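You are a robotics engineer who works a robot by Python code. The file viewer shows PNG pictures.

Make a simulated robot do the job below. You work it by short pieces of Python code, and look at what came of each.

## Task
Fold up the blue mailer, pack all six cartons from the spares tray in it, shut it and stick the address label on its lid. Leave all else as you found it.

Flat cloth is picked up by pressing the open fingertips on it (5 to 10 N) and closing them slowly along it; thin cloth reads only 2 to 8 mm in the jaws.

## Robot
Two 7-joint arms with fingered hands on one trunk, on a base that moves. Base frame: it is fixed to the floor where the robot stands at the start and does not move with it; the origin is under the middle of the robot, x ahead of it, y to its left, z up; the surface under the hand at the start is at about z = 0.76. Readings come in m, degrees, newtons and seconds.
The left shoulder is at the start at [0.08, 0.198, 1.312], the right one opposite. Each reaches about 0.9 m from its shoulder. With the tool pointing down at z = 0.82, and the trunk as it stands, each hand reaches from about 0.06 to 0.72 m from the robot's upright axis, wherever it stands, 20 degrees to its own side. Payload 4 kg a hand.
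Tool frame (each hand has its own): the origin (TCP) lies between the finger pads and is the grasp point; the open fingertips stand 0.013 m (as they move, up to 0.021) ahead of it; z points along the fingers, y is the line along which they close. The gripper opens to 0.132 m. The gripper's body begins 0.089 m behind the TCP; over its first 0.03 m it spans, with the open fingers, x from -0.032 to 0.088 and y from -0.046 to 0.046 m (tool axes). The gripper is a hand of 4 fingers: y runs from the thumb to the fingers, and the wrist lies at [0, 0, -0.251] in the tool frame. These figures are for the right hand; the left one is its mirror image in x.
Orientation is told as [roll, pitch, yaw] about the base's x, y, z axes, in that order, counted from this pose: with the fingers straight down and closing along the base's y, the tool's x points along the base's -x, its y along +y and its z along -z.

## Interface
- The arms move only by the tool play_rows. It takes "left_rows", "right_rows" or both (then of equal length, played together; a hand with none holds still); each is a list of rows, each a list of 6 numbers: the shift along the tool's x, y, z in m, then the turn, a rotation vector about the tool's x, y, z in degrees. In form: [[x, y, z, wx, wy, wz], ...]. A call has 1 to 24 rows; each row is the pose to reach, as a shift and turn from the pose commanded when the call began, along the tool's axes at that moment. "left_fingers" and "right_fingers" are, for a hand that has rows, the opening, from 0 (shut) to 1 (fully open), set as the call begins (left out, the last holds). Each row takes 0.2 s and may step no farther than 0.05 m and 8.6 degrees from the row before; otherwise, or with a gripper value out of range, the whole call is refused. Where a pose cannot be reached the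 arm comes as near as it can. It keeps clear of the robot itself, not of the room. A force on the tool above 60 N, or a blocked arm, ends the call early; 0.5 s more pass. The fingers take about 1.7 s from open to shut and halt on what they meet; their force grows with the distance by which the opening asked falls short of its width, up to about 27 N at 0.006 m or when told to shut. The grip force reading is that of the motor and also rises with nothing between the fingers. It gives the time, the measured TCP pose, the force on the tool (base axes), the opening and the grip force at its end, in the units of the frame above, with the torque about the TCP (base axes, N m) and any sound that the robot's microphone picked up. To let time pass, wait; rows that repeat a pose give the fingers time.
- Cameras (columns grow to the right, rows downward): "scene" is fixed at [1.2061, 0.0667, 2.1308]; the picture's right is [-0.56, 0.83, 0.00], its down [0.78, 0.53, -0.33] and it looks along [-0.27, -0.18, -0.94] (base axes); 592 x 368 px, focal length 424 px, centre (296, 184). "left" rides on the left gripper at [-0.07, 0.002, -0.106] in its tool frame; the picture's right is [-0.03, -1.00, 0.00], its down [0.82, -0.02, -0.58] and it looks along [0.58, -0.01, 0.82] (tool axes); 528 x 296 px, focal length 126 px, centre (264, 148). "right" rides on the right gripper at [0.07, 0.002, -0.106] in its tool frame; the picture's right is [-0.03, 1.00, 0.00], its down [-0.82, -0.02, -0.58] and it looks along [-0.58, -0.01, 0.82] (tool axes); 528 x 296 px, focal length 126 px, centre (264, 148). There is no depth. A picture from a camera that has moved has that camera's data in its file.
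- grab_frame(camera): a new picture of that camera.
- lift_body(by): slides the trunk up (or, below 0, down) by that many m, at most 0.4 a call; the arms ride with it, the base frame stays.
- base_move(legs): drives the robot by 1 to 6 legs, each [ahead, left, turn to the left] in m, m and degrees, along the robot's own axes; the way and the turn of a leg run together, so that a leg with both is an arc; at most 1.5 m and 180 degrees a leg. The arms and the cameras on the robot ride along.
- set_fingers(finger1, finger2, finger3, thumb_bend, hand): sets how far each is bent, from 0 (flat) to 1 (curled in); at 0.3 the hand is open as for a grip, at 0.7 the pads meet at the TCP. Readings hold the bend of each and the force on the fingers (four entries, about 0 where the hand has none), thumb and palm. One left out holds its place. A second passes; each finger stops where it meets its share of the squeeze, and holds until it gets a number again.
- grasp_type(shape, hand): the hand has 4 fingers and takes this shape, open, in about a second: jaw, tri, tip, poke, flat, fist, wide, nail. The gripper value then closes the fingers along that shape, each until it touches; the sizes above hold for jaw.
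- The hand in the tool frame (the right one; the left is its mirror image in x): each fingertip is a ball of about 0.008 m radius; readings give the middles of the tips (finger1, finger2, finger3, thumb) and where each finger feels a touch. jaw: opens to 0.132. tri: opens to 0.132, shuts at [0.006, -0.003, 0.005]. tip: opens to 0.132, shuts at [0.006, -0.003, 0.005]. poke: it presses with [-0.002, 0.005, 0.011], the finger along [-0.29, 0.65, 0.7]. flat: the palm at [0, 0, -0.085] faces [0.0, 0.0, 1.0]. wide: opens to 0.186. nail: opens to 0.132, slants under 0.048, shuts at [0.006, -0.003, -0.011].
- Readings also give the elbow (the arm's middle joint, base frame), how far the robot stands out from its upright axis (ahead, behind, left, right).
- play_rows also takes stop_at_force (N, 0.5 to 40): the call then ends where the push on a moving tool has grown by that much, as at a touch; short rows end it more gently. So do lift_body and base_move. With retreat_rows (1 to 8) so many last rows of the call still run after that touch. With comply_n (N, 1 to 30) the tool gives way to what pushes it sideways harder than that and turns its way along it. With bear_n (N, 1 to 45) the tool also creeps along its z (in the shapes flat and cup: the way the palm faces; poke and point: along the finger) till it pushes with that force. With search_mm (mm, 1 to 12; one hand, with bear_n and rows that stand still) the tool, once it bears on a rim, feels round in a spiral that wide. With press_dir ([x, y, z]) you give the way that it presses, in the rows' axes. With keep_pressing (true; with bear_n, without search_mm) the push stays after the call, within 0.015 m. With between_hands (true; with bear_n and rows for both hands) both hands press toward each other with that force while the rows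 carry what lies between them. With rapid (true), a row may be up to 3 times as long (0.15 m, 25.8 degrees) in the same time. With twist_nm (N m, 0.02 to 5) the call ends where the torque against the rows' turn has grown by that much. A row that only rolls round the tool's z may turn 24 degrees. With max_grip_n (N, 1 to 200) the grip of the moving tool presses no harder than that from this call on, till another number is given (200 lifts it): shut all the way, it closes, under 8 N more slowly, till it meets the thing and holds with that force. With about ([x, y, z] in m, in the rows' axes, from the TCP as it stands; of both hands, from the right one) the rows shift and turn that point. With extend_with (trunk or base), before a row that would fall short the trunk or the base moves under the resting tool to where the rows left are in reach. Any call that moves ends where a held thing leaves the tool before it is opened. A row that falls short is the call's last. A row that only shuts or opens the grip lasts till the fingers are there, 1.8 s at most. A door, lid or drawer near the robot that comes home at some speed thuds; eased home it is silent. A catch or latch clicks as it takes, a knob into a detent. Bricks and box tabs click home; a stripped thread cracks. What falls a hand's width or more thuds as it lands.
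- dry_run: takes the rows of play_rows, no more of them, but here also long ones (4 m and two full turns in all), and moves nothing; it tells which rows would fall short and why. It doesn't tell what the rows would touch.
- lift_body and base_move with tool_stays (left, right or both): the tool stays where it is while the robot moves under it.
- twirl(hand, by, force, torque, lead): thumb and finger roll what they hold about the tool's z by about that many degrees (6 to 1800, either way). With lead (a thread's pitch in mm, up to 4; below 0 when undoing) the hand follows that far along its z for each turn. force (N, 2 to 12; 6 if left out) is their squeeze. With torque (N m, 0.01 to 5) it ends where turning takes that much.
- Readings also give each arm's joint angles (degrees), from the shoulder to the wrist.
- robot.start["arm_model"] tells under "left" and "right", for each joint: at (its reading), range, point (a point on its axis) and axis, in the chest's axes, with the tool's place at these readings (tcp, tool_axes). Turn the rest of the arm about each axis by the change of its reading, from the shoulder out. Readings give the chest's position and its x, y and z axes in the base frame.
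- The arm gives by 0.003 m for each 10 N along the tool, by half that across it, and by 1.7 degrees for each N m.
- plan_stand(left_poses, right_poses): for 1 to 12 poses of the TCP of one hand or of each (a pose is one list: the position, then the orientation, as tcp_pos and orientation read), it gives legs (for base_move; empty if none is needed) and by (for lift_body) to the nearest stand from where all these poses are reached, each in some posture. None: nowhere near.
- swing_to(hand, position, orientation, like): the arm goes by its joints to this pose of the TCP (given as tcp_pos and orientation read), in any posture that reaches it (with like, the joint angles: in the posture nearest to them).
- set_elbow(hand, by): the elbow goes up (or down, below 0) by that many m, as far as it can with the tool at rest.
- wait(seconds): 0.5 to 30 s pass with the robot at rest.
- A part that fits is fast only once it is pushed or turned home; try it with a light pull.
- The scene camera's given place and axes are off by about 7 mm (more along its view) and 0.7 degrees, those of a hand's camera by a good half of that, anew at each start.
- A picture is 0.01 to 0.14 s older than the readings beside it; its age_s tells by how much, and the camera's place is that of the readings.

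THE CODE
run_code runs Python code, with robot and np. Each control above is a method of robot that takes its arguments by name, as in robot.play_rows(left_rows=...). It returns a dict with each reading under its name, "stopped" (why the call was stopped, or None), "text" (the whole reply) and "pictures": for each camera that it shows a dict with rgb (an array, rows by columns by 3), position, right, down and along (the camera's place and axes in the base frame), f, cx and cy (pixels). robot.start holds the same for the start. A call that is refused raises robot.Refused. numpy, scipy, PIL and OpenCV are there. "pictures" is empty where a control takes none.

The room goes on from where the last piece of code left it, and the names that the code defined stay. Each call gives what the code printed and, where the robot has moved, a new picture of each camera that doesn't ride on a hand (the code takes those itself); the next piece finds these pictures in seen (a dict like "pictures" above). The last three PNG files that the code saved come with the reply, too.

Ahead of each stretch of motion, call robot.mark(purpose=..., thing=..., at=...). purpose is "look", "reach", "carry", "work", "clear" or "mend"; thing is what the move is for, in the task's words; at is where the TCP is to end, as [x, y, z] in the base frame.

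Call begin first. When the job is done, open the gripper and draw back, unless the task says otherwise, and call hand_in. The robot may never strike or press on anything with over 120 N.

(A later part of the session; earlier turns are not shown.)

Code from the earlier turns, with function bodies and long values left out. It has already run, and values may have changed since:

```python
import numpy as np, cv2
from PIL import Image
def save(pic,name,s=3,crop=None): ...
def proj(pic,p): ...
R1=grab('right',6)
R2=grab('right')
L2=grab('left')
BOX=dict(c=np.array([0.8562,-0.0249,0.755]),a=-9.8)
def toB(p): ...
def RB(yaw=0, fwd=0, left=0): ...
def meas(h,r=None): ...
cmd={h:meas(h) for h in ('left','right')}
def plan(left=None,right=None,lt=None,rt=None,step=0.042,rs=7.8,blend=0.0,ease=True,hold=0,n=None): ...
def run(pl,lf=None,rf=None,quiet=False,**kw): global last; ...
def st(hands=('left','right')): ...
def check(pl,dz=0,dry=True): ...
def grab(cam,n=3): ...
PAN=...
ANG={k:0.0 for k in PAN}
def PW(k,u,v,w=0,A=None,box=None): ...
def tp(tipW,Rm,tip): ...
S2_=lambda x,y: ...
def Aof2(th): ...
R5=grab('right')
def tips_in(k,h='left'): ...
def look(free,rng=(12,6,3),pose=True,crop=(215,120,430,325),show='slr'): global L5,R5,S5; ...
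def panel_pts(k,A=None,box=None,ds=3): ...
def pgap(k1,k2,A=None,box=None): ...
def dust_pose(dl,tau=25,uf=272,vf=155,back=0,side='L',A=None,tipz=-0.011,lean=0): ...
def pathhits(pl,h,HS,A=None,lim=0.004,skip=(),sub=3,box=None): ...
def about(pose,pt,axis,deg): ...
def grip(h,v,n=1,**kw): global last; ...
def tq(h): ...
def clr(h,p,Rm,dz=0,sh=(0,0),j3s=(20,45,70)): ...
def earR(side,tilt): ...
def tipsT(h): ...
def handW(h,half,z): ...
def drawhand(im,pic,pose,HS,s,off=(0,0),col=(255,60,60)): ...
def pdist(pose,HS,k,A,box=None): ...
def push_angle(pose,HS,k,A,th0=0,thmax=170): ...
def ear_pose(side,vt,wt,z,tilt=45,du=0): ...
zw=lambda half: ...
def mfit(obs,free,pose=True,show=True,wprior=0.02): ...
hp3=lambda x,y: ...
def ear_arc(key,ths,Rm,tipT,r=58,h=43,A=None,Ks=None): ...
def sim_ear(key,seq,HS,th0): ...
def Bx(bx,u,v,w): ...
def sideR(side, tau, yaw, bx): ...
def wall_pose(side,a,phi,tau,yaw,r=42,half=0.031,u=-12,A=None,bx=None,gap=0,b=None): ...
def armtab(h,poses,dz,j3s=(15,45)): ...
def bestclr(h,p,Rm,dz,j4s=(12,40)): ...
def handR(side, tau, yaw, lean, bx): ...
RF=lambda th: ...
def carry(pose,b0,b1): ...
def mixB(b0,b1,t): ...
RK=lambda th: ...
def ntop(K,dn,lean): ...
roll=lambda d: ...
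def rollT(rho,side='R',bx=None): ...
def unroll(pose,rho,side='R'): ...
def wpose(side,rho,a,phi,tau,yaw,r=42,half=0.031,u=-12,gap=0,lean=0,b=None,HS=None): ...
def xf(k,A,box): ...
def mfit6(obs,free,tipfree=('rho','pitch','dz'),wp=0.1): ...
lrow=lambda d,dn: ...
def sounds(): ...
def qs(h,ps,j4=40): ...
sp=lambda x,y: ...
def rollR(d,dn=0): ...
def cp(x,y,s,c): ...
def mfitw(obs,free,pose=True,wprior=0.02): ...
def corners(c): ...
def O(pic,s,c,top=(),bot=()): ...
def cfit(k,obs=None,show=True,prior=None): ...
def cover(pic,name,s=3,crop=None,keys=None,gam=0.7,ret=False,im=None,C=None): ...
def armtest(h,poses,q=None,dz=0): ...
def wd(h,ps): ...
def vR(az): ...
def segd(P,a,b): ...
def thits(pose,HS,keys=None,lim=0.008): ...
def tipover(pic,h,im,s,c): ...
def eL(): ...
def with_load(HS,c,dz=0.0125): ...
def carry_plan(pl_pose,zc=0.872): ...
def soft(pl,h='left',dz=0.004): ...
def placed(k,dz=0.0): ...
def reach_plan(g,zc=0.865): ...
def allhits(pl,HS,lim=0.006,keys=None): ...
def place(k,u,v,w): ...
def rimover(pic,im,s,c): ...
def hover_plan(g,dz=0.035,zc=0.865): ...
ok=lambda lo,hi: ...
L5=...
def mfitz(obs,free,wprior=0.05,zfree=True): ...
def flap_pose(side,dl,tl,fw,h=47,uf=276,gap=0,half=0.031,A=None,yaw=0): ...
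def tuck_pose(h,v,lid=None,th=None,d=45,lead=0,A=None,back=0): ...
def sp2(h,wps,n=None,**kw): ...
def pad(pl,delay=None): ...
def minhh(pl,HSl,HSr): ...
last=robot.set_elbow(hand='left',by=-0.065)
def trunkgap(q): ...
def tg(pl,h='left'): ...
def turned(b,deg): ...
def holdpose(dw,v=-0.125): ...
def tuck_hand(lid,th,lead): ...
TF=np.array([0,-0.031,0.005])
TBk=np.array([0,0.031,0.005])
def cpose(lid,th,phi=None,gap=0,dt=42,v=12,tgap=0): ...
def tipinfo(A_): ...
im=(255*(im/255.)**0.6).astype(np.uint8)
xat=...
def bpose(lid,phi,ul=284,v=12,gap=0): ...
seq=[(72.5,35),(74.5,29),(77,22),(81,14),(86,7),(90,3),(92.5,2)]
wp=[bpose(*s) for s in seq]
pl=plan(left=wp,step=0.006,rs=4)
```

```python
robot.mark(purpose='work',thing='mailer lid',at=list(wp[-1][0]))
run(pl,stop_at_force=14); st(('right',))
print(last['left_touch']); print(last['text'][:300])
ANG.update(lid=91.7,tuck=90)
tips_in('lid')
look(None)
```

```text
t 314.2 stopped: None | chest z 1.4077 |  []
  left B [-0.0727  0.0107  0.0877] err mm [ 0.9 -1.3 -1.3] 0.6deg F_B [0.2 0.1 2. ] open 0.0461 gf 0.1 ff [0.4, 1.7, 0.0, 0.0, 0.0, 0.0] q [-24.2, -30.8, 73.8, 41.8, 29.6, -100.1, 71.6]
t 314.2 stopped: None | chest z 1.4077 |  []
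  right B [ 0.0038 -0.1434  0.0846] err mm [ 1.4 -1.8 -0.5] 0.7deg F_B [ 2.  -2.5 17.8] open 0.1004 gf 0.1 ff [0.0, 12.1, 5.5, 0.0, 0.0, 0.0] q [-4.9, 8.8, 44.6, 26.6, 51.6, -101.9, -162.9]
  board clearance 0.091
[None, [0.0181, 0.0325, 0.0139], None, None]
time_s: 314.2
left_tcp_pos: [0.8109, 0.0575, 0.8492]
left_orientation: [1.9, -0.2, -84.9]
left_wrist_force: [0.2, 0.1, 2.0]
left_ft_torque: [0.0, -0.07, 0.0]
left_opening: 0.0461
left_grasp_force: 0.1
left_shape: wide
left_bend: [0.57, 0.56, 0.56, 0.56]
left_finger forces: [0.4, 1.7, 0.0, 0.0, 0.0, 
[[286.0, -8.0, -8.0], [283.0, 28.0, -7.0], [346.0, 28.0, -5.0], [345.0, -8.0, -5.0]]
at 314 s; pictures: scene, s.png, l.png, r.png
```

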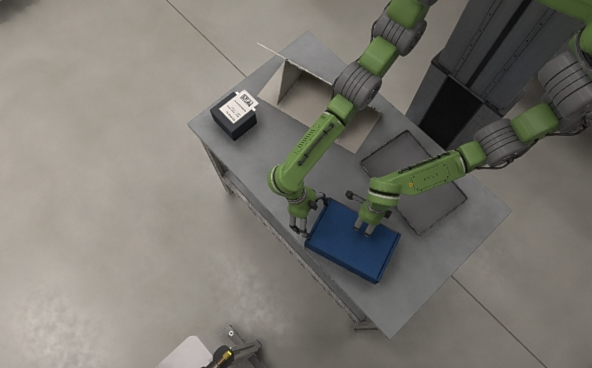

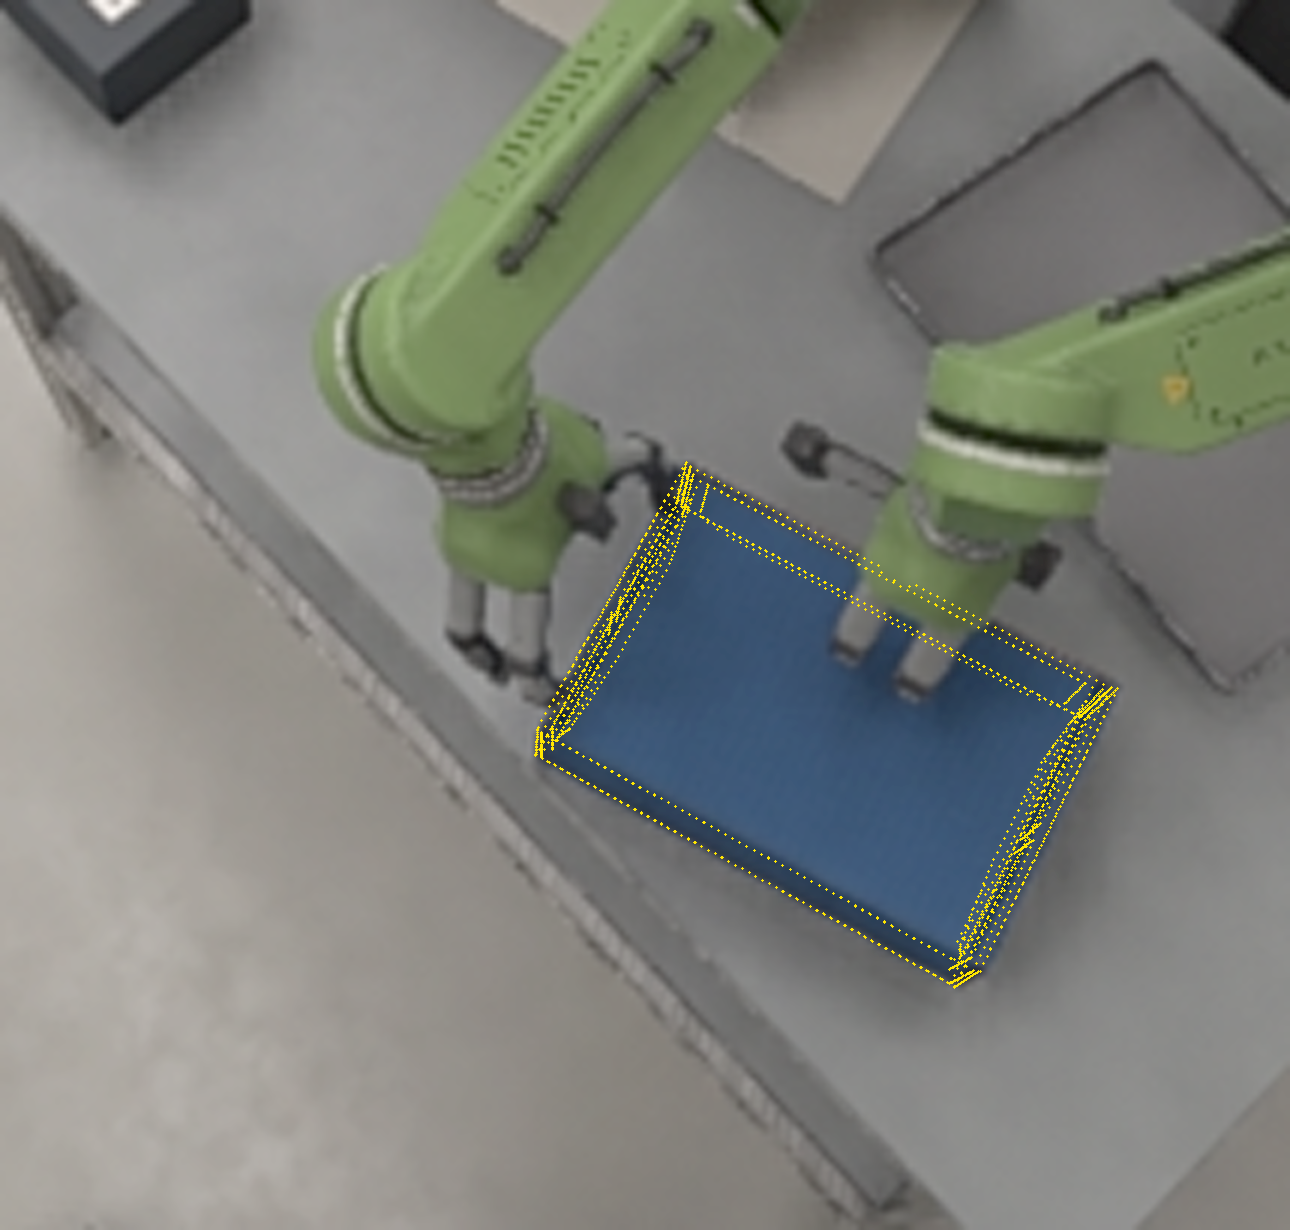

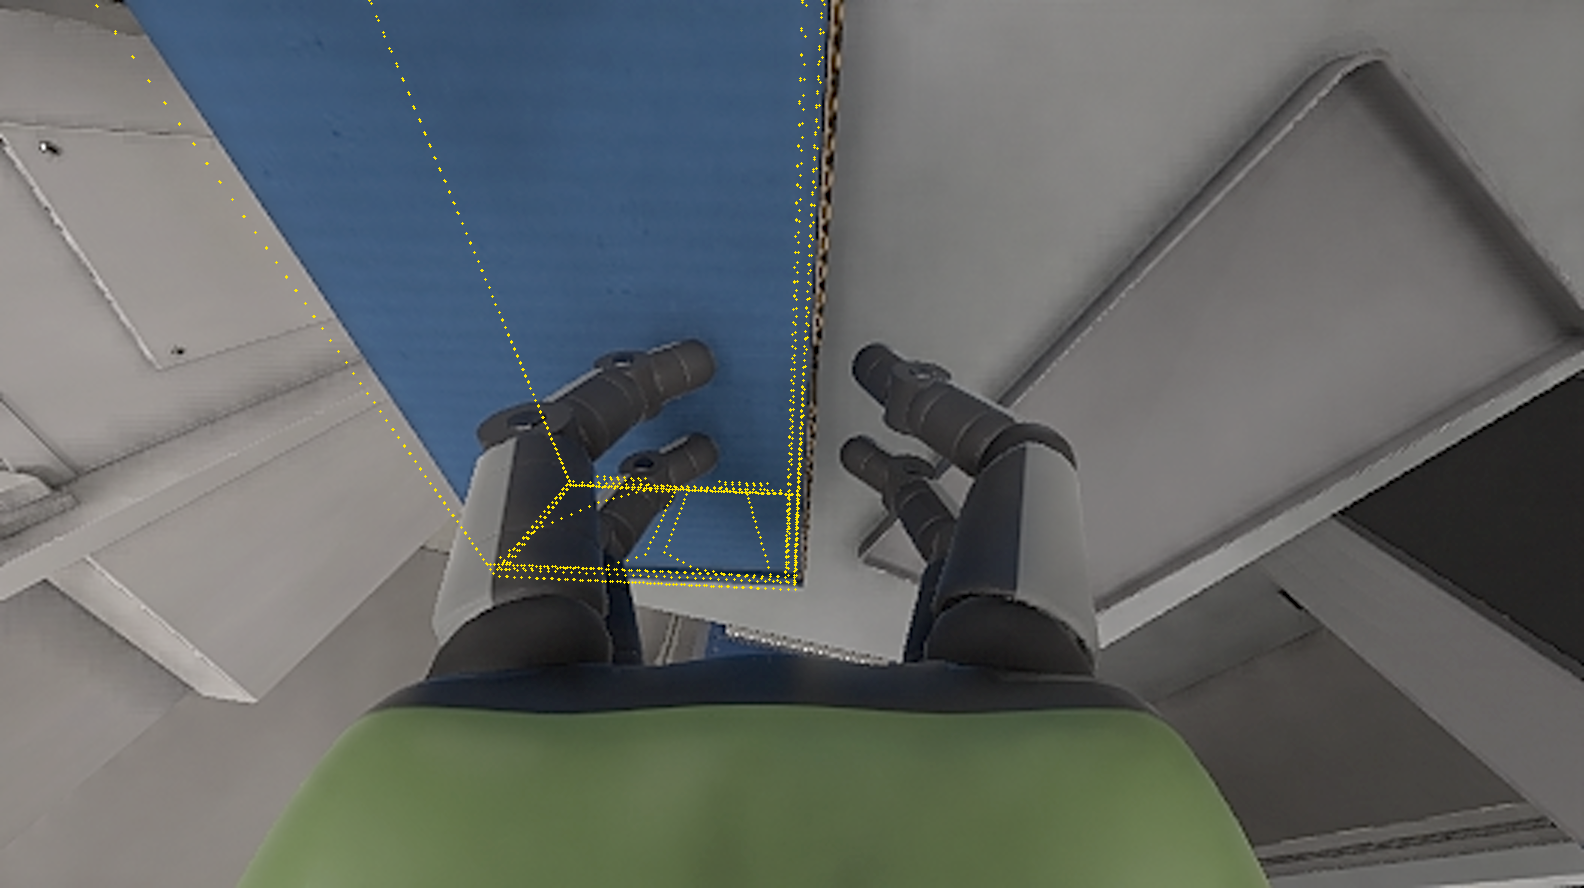

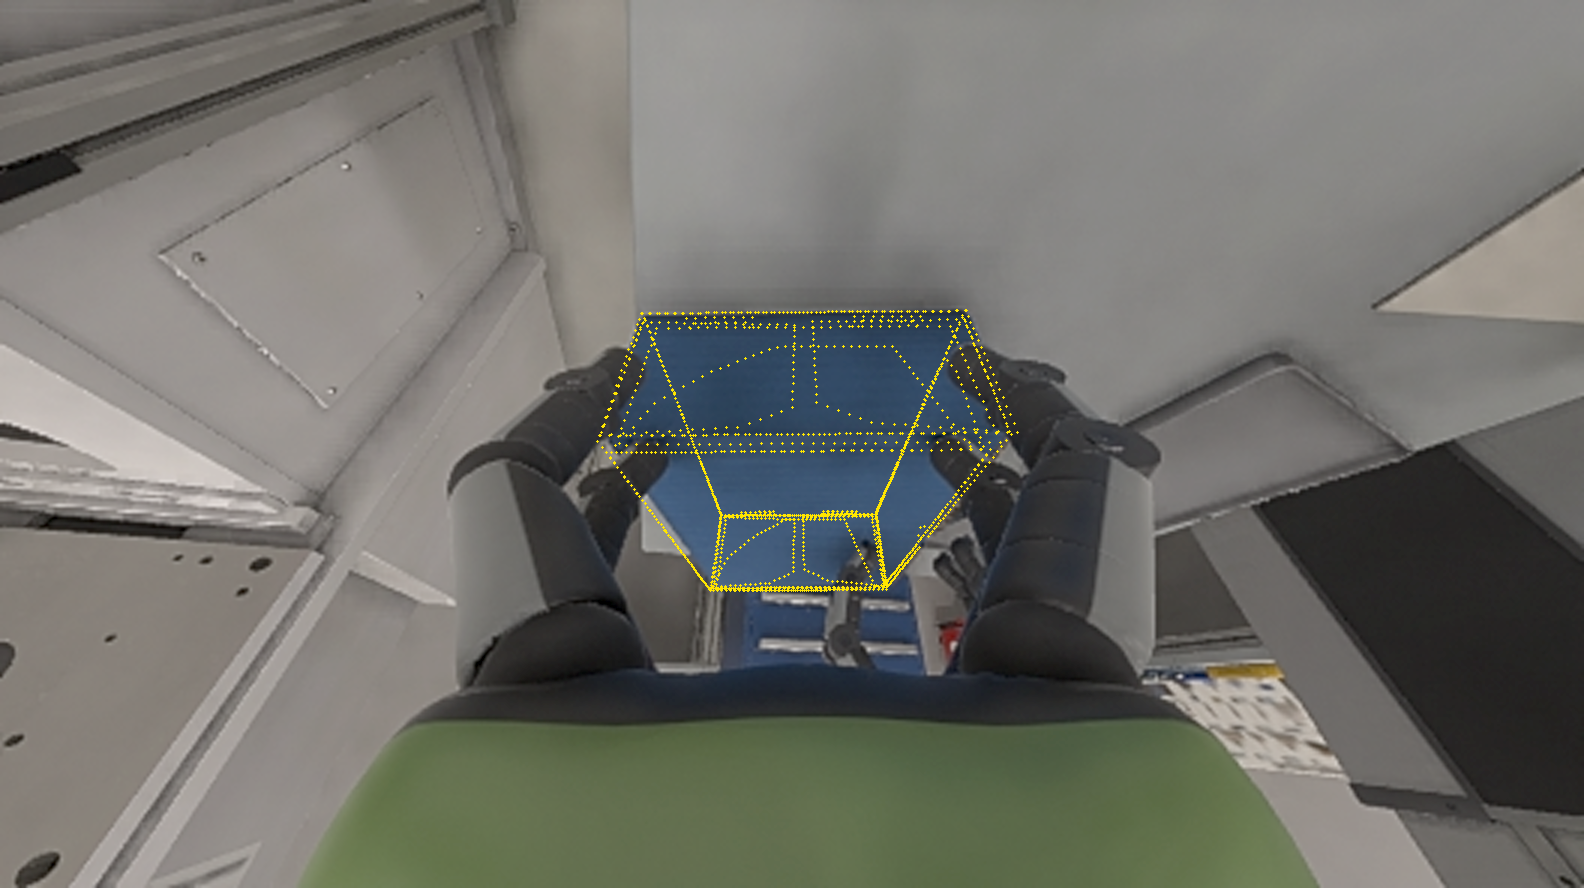

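```python
p,Rm=cmd['left']
pl={'left':[(p+[0,0,-0.002*i],Rm) for i in range(1,5)]}
robot.mark(purpose='work',thing='mailer lid',at=list(pl['left'][-1][0]))
run(pl,stop_at_force=6); st(('right',))
print(last['left_touch']); print(last['text'][:200]); print(sounds())
tips_in('lid')
look(None,show='l')
im=cv2.resize(np.ascontiguousarray(L5['rgb'][0:220,190:370]),None,fx=6,fy=6,interpolation=cv2.INTER_CUBIC); im=(255*(im/255.)**0.6).astype(np.uint8); Image.fromarray(im).save('a.png')
im=cv2.resize(np.ascontiguousarray(R5['rgb'][90:230,170:360]),None,fx=7,fy=7,interpolation=cv2.INTER_CUBIC); im=(255*(im/255.)**0.6).astype(np.uint8); Image.fromarray(im).save('b.png')
```

```text
t 315.6 stopped: stopped in row 4 (left hand): the force on the tool changed by as much as was asked; the commanded pose now lies on the row's line, as far along as the tool got | chest z 1.4078 |  []
  left B [-0.0721  0.0117  0.086 ] err mm [0. 0. 0.] 0.0deg F_B [0.2 0.8 4.3] open 0.0452 gf 0.1 ff [0.9, 2.5, 0.1, 0.0, 0.0, 0.0] q [-24.1, -30.3, 73.3, 41.5, 29.2, -99.6, 71.3]
t 315.6 stopped: stopped in row 4 (left hand): the force on the tool changed by as much as was asked; the commanded pose now lies on the row's line, as far along as the tool got | chest z 1.4078 |  []
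  right B [ 0.0033 -0.1435  0.0849] err mm [ 0.9 -1.9 -0.2] 0.4deg F_B [ 0.6 -3.2 18.3] open 0.1008 gf 0.0 ff [0.1, 10.6, 7.6, 0.0, 0.0, 0.0] q [-4.8, 8.5, 44.7, 26.8, 51.7, -101.8, -163.0]
  board clearance 0.090
[[-0.0176, 0.0316, 0.0149], [0.0189, 0.029, 0.0147], None, None]
time_s: 315.6
left_tcp_pos: [0.8114, 0.0585, 0.8475]
left_orientation: [2.2, -0.1, -85.2]
left_wrist_force: [0.1, 0.8, 4.3]
left_ft_torque: [0.06, -0.1, 0.04]
left_opening: 0.0452
left_grasp_force: 0.
[]
[[282.0, -7.0, -6.0], [284.0, 30.0, -5.0], [345.0, 29.0, -3.0], [345.0, -7.0, -4.0]]
at 316 s; pictures: scene, l.png, a.png, b.png
```

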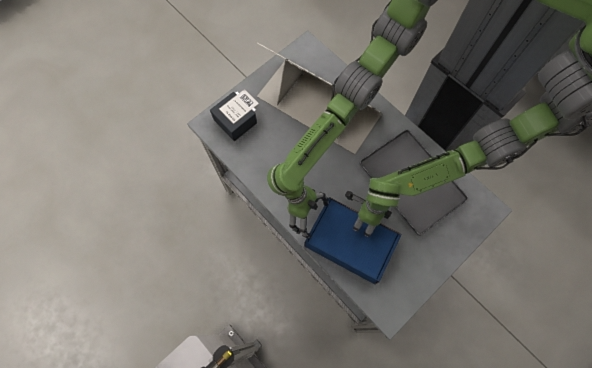

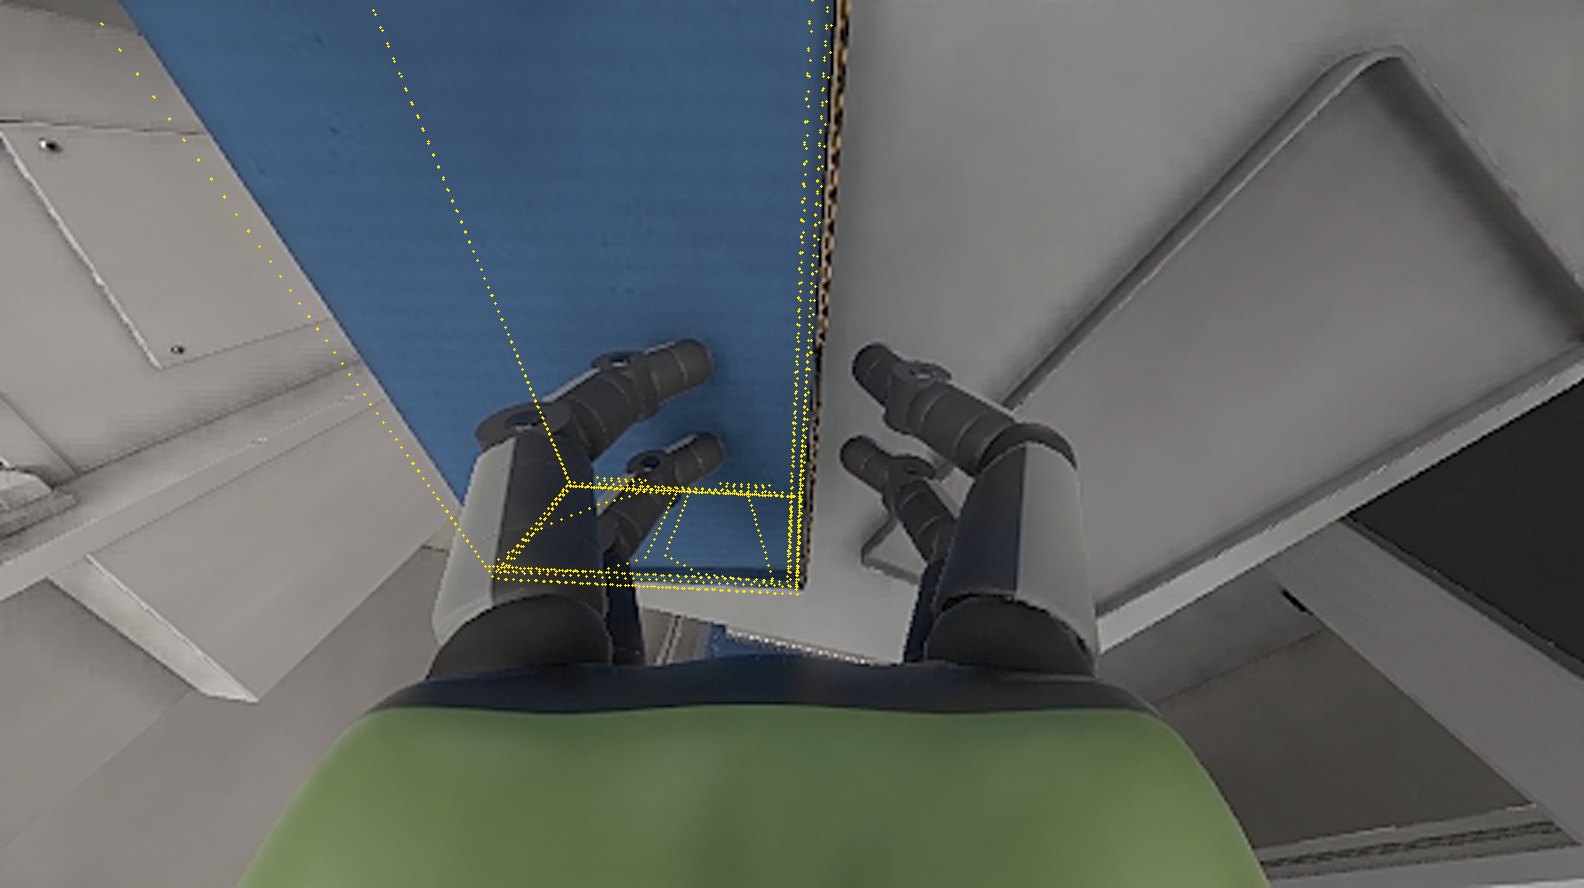

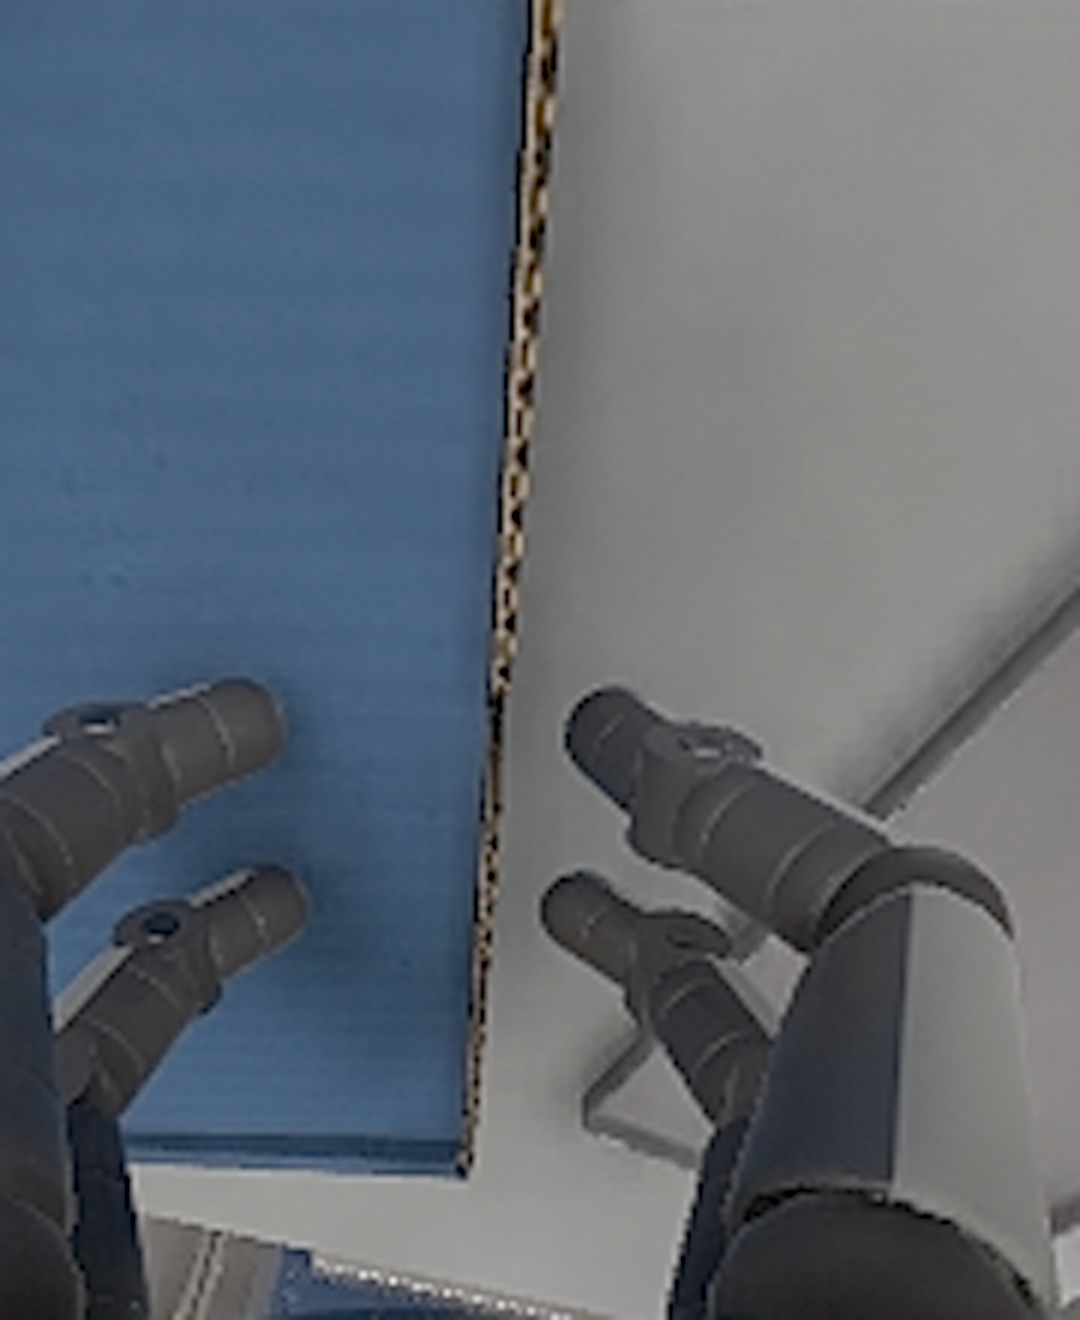

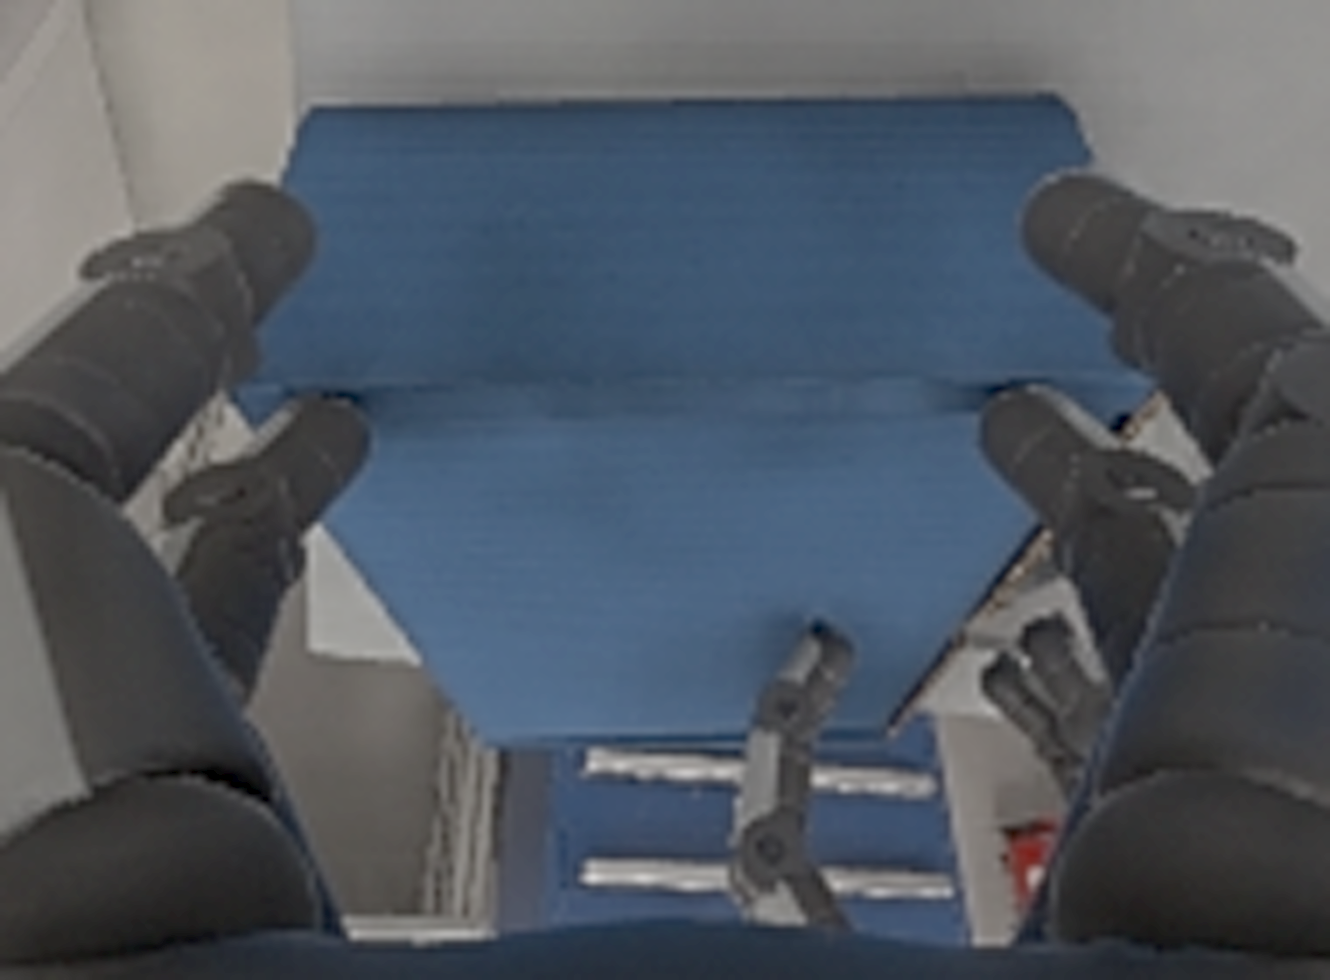

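```python
pics={k:v for k,v in globals().items() if isinstance(v,dict) and 'rgb' in v and 'position' in v}
LC=np.array([0.70,-0.515,0.829])
for k,v in pics.items():
    d=(LC-v['position'])@v['along']
    if d>0.02:
        px=proj(v,LC)
        if 0<px[0]<v['rgb'].shape[1] and 0<px[1]<v['rgb'].shape[0]: print(k,v['rgb'].shape,px.round(0),'dist %.2f'%np.linalg.norm(LC-v['position']),'px/cm %.1f'%(v['f']*0.01/d),v['position'].round(2))
Ss=[grab('scene') for i in range(1)]
im=cv2.resize(np.ascontiguousarray(Ss[0]['rgb'][75:150,200:275]),None,fx=14,fy=14,interpolation=cv2.INTER_CUBIC); Image.fromarray(im).save('a.png')
```

```text
v (368, 592, 3) [241. 106.] dist 1.52 px/cm 2.9 [1.21 0.06 2.13]
S0 (368, 592, 3) [238. 105.] dist 1.51 px/cm 2.9 [1.21 0.07 2.13]
S0a (368, 592, 3) [238. 105.] dist 1.51 px/cm 2.9 [1.21 0.07 2.13]
R1 (296, 528, 3) [227. 173.] dist 0.55 px/cm 2.4 [ 0.32 -0.35  1.19]
S1 (368, 592, 3) [238. 105.] dist 1.51 px/cm 2.9 [1.21 0.07 2.13]
R2 (296, 528, 3) [202. 103.] dist 0.41 px/cm 3.6 [ 0.64 -0.32  1.19]
L2 (296, 528, 3) [480.  86.] dist 0.65 px/cm 3.9 [0.85 0.01 1.18]
S2 (368, 592, 3) [238. 105.] dist 1.51 px/cm 2.9 [1.21 0.07 2.13]
L3 (296, 528, 3) [ 33. 101.] dist 0.71 px/cm 3.8 [0.92 0.13 1.04]
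L4 (296, 528, 3) [276. 277.] dist 0.65 px/cm 2.8 [0.75 0.13 0.93]
S4 (368, 592, 3) [240. 105.] dist 1.52 px/cm 2.9 [1.21 0.07 2.14]
S5 (368, 592, 3) [241. 106.] dist 1.52 px/cm 2.9 [1.21 0.06 2.13]
L6 (296, 528, 3) [245. 286.] dist 0.59 px/cm 3.2 [0.81 0.06 0.91]
S0f (368, 592, 3) [241. 106.] dist 1.52 px/cm 2.9 [1.21 0.06 2.13]
L2f (296, 528, 3) [476.  84.] dist 0.65 px/cm 3.9 [0.85 0.01 1.18]
at 316 s; pictures: a.png
```

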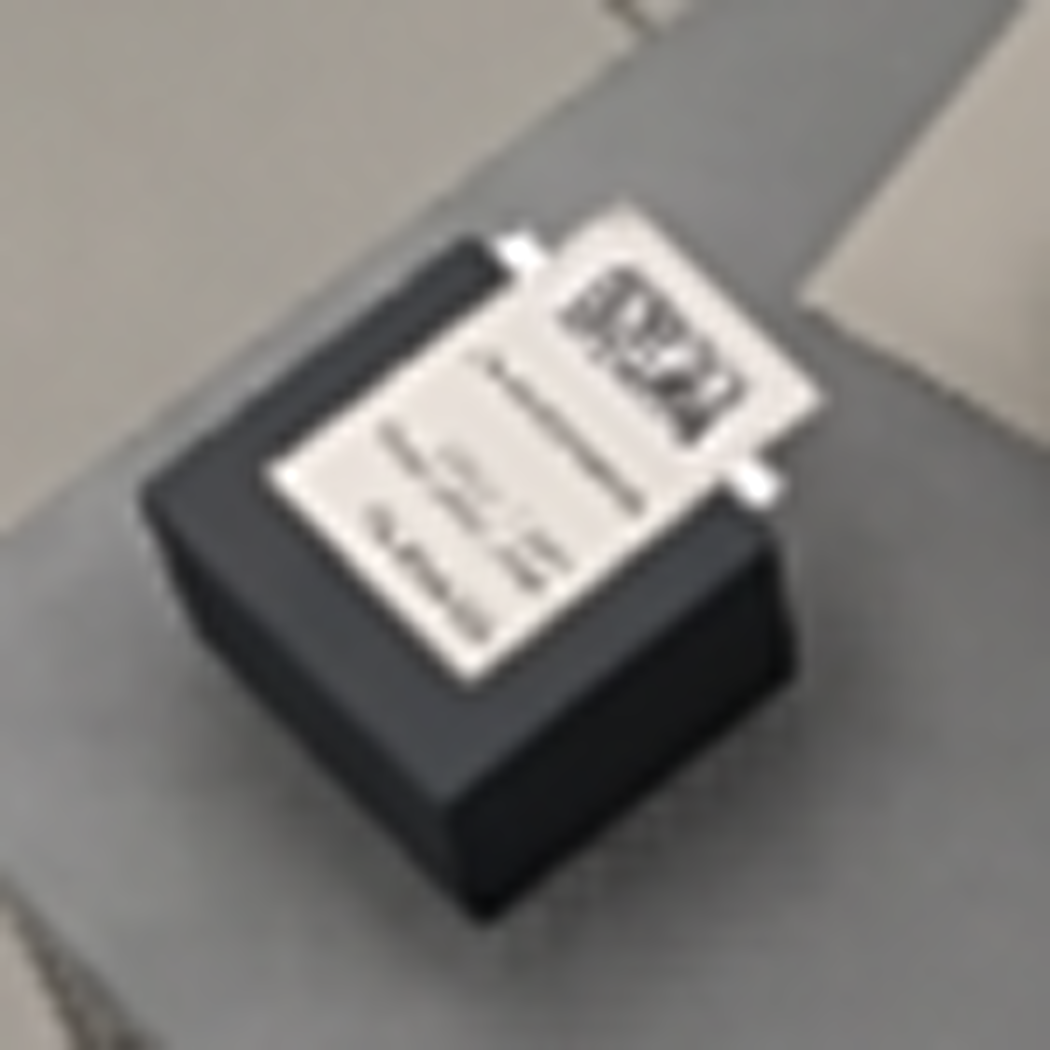

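```python
save(R1,'a.png',3); save(R2,'b.png',3)
a=cv2.resize(np.ascontiguousarray(R2['rgb'][65:145,160:250]),None,fx=9,fy=9,interpolation=cv2.INTER_CUBIC)
b=cv2.resize(np.ascontiguousarray(L2['rgb'][45:125,438:528]),None,fx=9,fy=9,interpolation=cv2.INTER_CUBIC)
Image.fromarray(np.hstack([a,b])).save('c.png')
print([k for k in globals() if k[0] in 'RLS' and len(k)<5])
import glob,os; print(sorted(glob.glob('*.png')))
```

```text
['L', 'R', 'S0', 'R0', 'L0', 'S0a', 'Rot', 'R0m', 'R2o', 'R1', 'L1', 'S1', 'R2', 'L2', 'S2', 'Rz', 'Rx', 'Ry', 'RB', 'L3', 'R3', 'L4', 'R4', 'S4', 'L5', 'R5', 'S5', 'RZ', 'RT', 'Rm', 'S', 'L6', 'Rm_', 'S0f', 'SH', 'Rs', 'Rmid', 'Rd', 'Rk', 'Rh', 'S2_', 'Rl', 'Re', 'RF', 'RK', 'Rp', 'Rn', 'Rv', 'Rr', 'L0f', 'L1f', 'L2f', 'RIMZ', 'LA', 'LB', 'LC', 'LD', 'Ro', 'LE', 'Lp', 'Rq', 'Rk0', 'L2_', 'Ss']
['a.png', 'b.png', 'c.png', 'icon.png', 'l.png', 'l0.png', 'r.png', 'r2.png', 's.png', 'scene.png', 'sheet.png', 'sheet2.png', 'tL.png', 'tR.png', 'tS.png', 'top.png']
at 316 s; pictures: a.png, b.png, c.png
```

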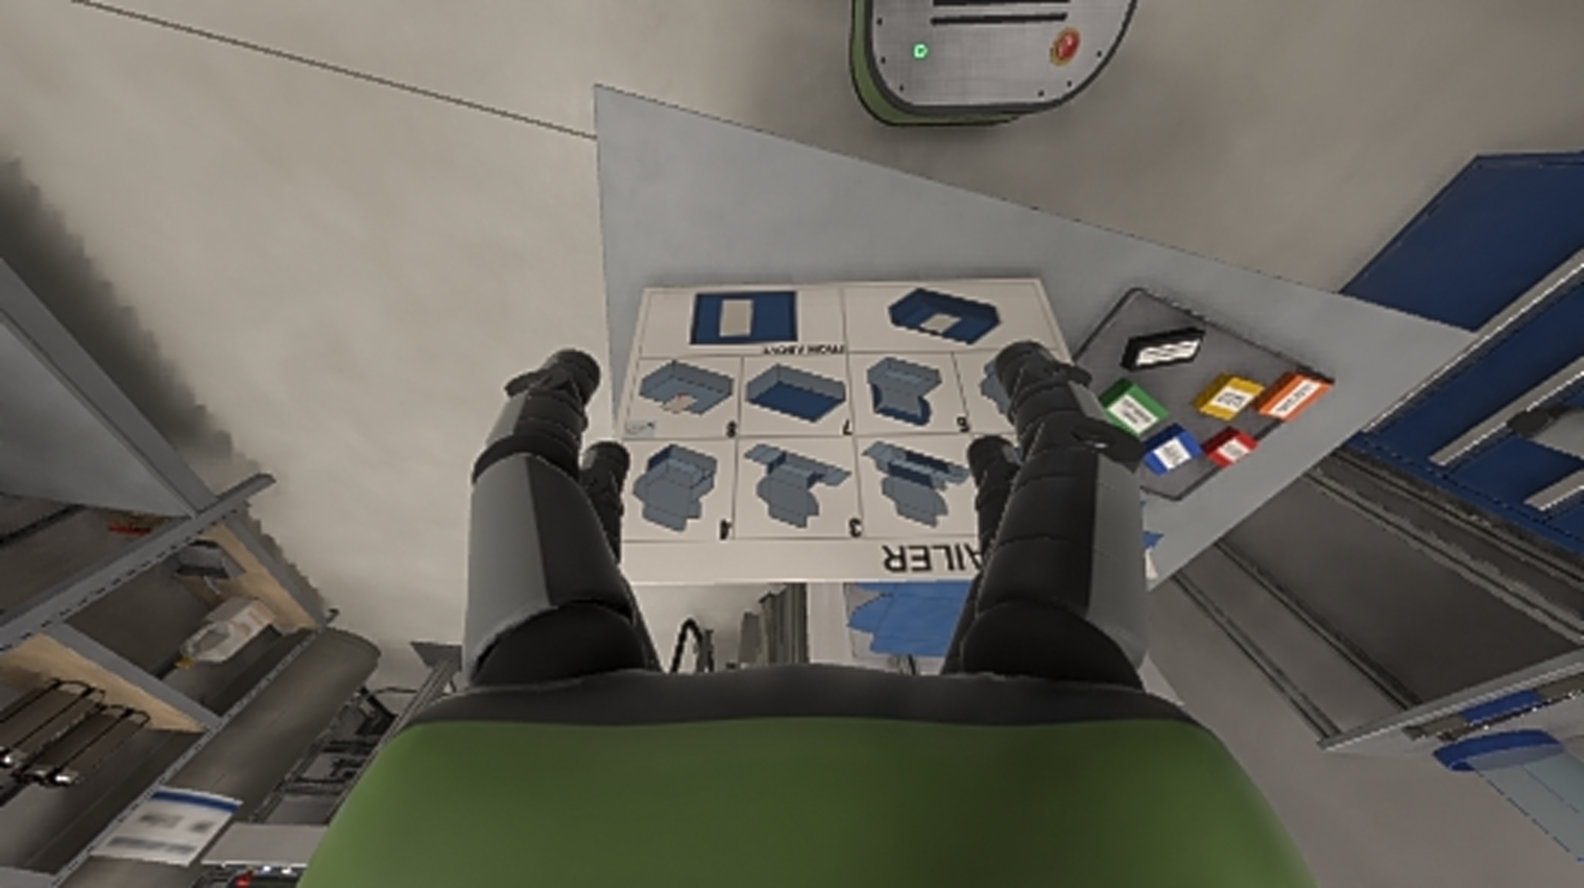

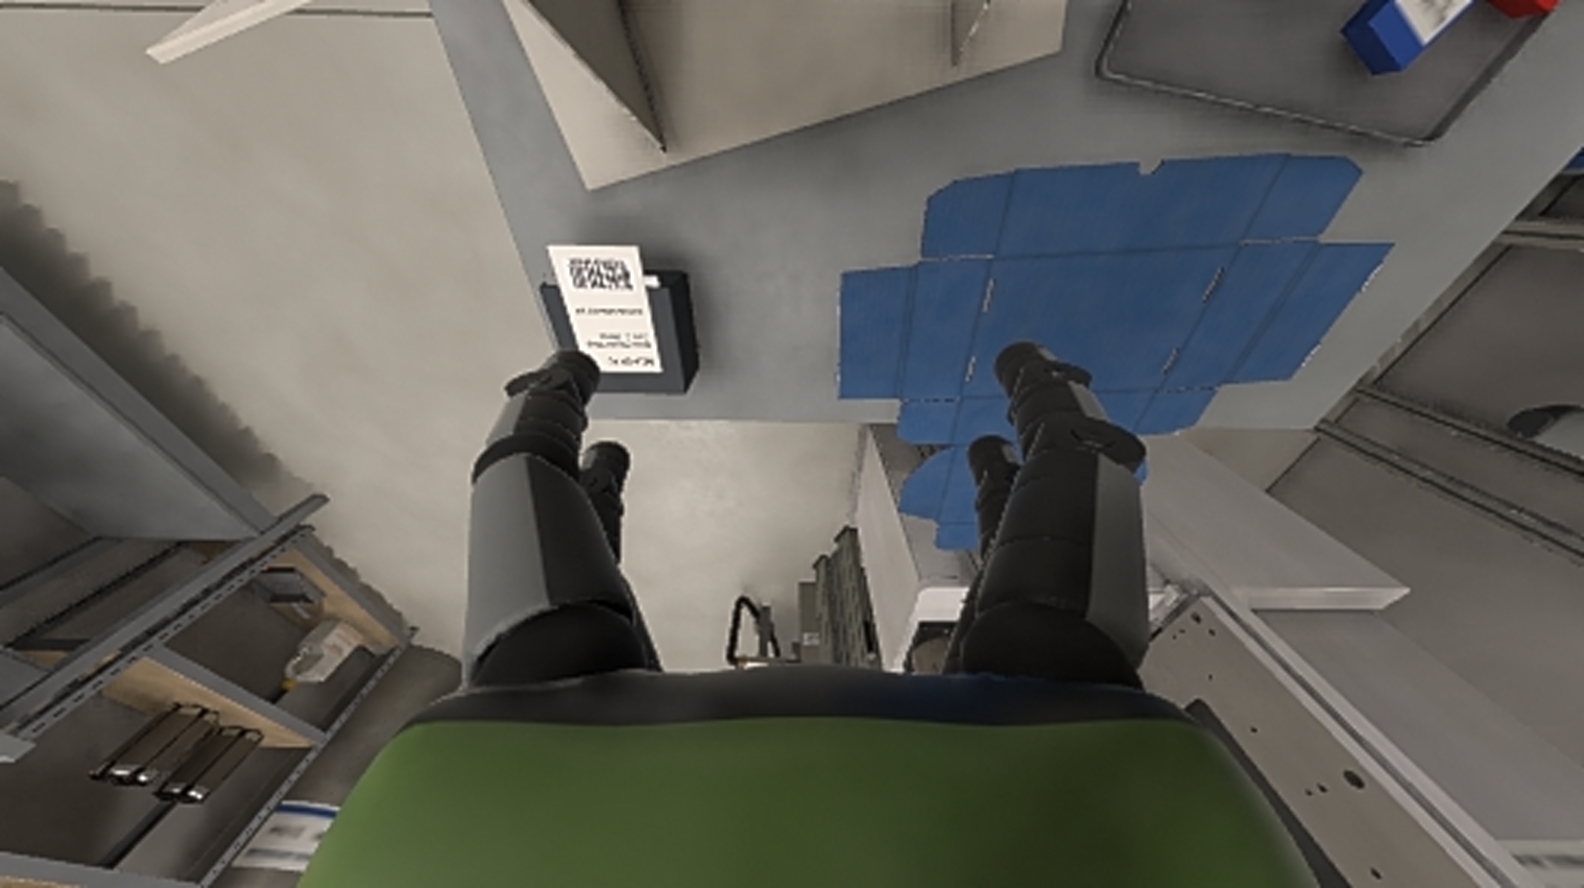

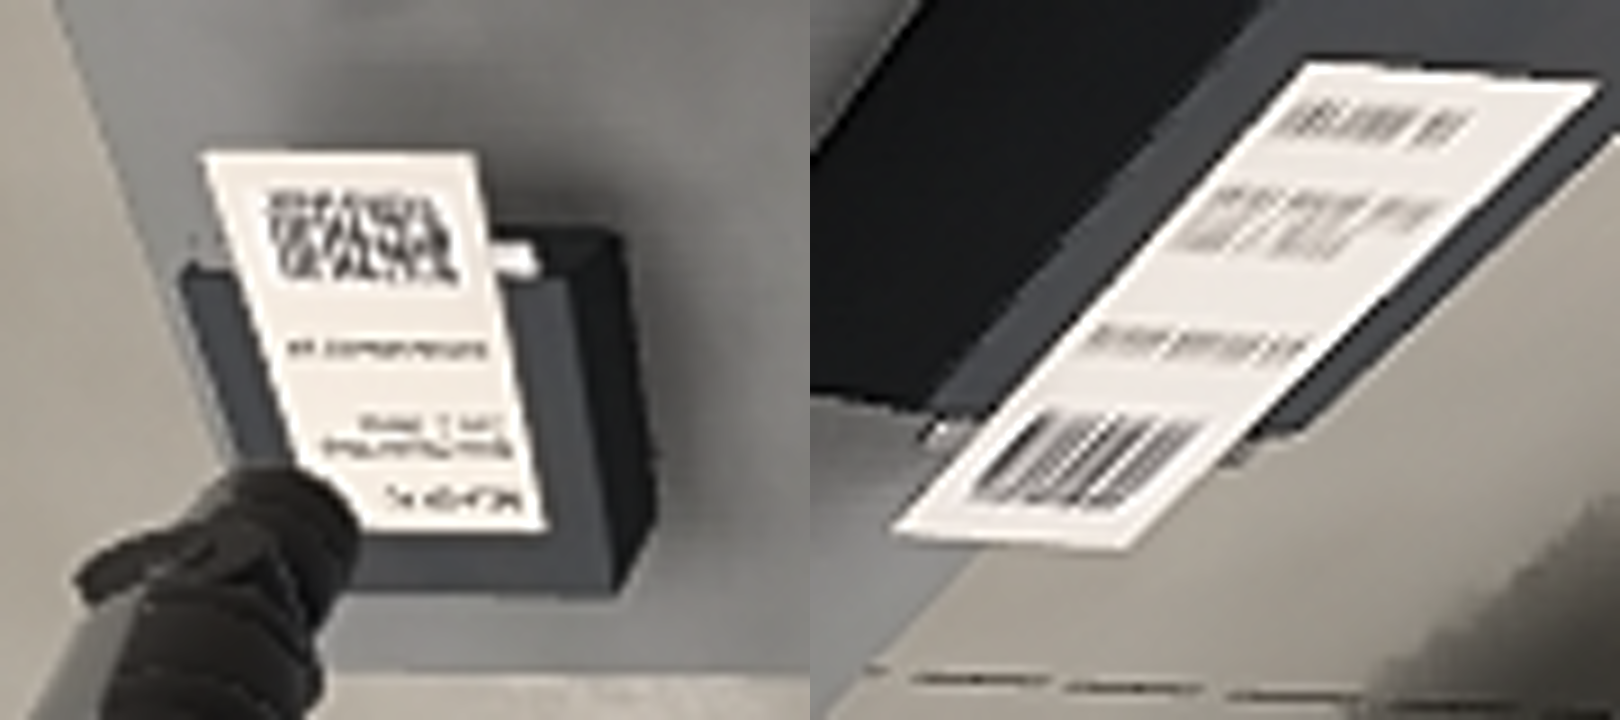

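View sheet.png

```text
The path sheet.png is not an absolute path, it should start with `/`. Maybe you meant /sheet.png?
```

```python
print(os.getcwd())
for f in ('sheet.png','sheet2.png'):
    im=Image.open(f); print(f,im.size)
Image.open('sheet.png').save('a.png'); Image.open('sheet2.png').save('b.png')
print(robot.start['arm_model']['right'])
```

```text
/workdir/runs/start0
sheet.png (1100, 1612)
sheet2.png (1596, 700)
{'at': [26.89, -35.54, 92.27, 61.34, 105.84, 163.87, -11.06], 'range': [[-107.0, 107.0], [-66.0, 124.0], [-26.0, 95.0], [2.0, 147.0], [-164.0, 164.0], [-164.0, 164.0], [-172.0, 172.0]], 'point': [[0.0781, -0.1966, 0.1004], [0.0783, -0.1966, 0.0004], [-0.0086, -0.1526, -0.1364], [0.1343, -0.2251, -0.1982], [0.2263, -0.2717, -0.1839], [0.3894, -0.3544, -0.086], [0.3895, -0.3545, -0.156]], 'axis': [[0.0013, -0.0007, -1.0], [-0.4523, -0.8919, 0.0], [-0.4523, -0.8919, 0.0], [-0.4523, -0.8919, 0.0], [0.7863, -0.3987, 0.4719], [0.8508, -0.1665, -0.4984], [0.0019, -0.0006, -1.0]], 'slides': [False, False, False, False, False, False, False], 'tcp': [0.3899, -0.3546, -0.3373], 'tool_axes': [[-1.0, 0.0001, -0.0019], [0.0001, 1.0, -0.0006], [0.0019, -0.0006, -1.0]]}
at 316 s; pictures: a.png, b.png
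```

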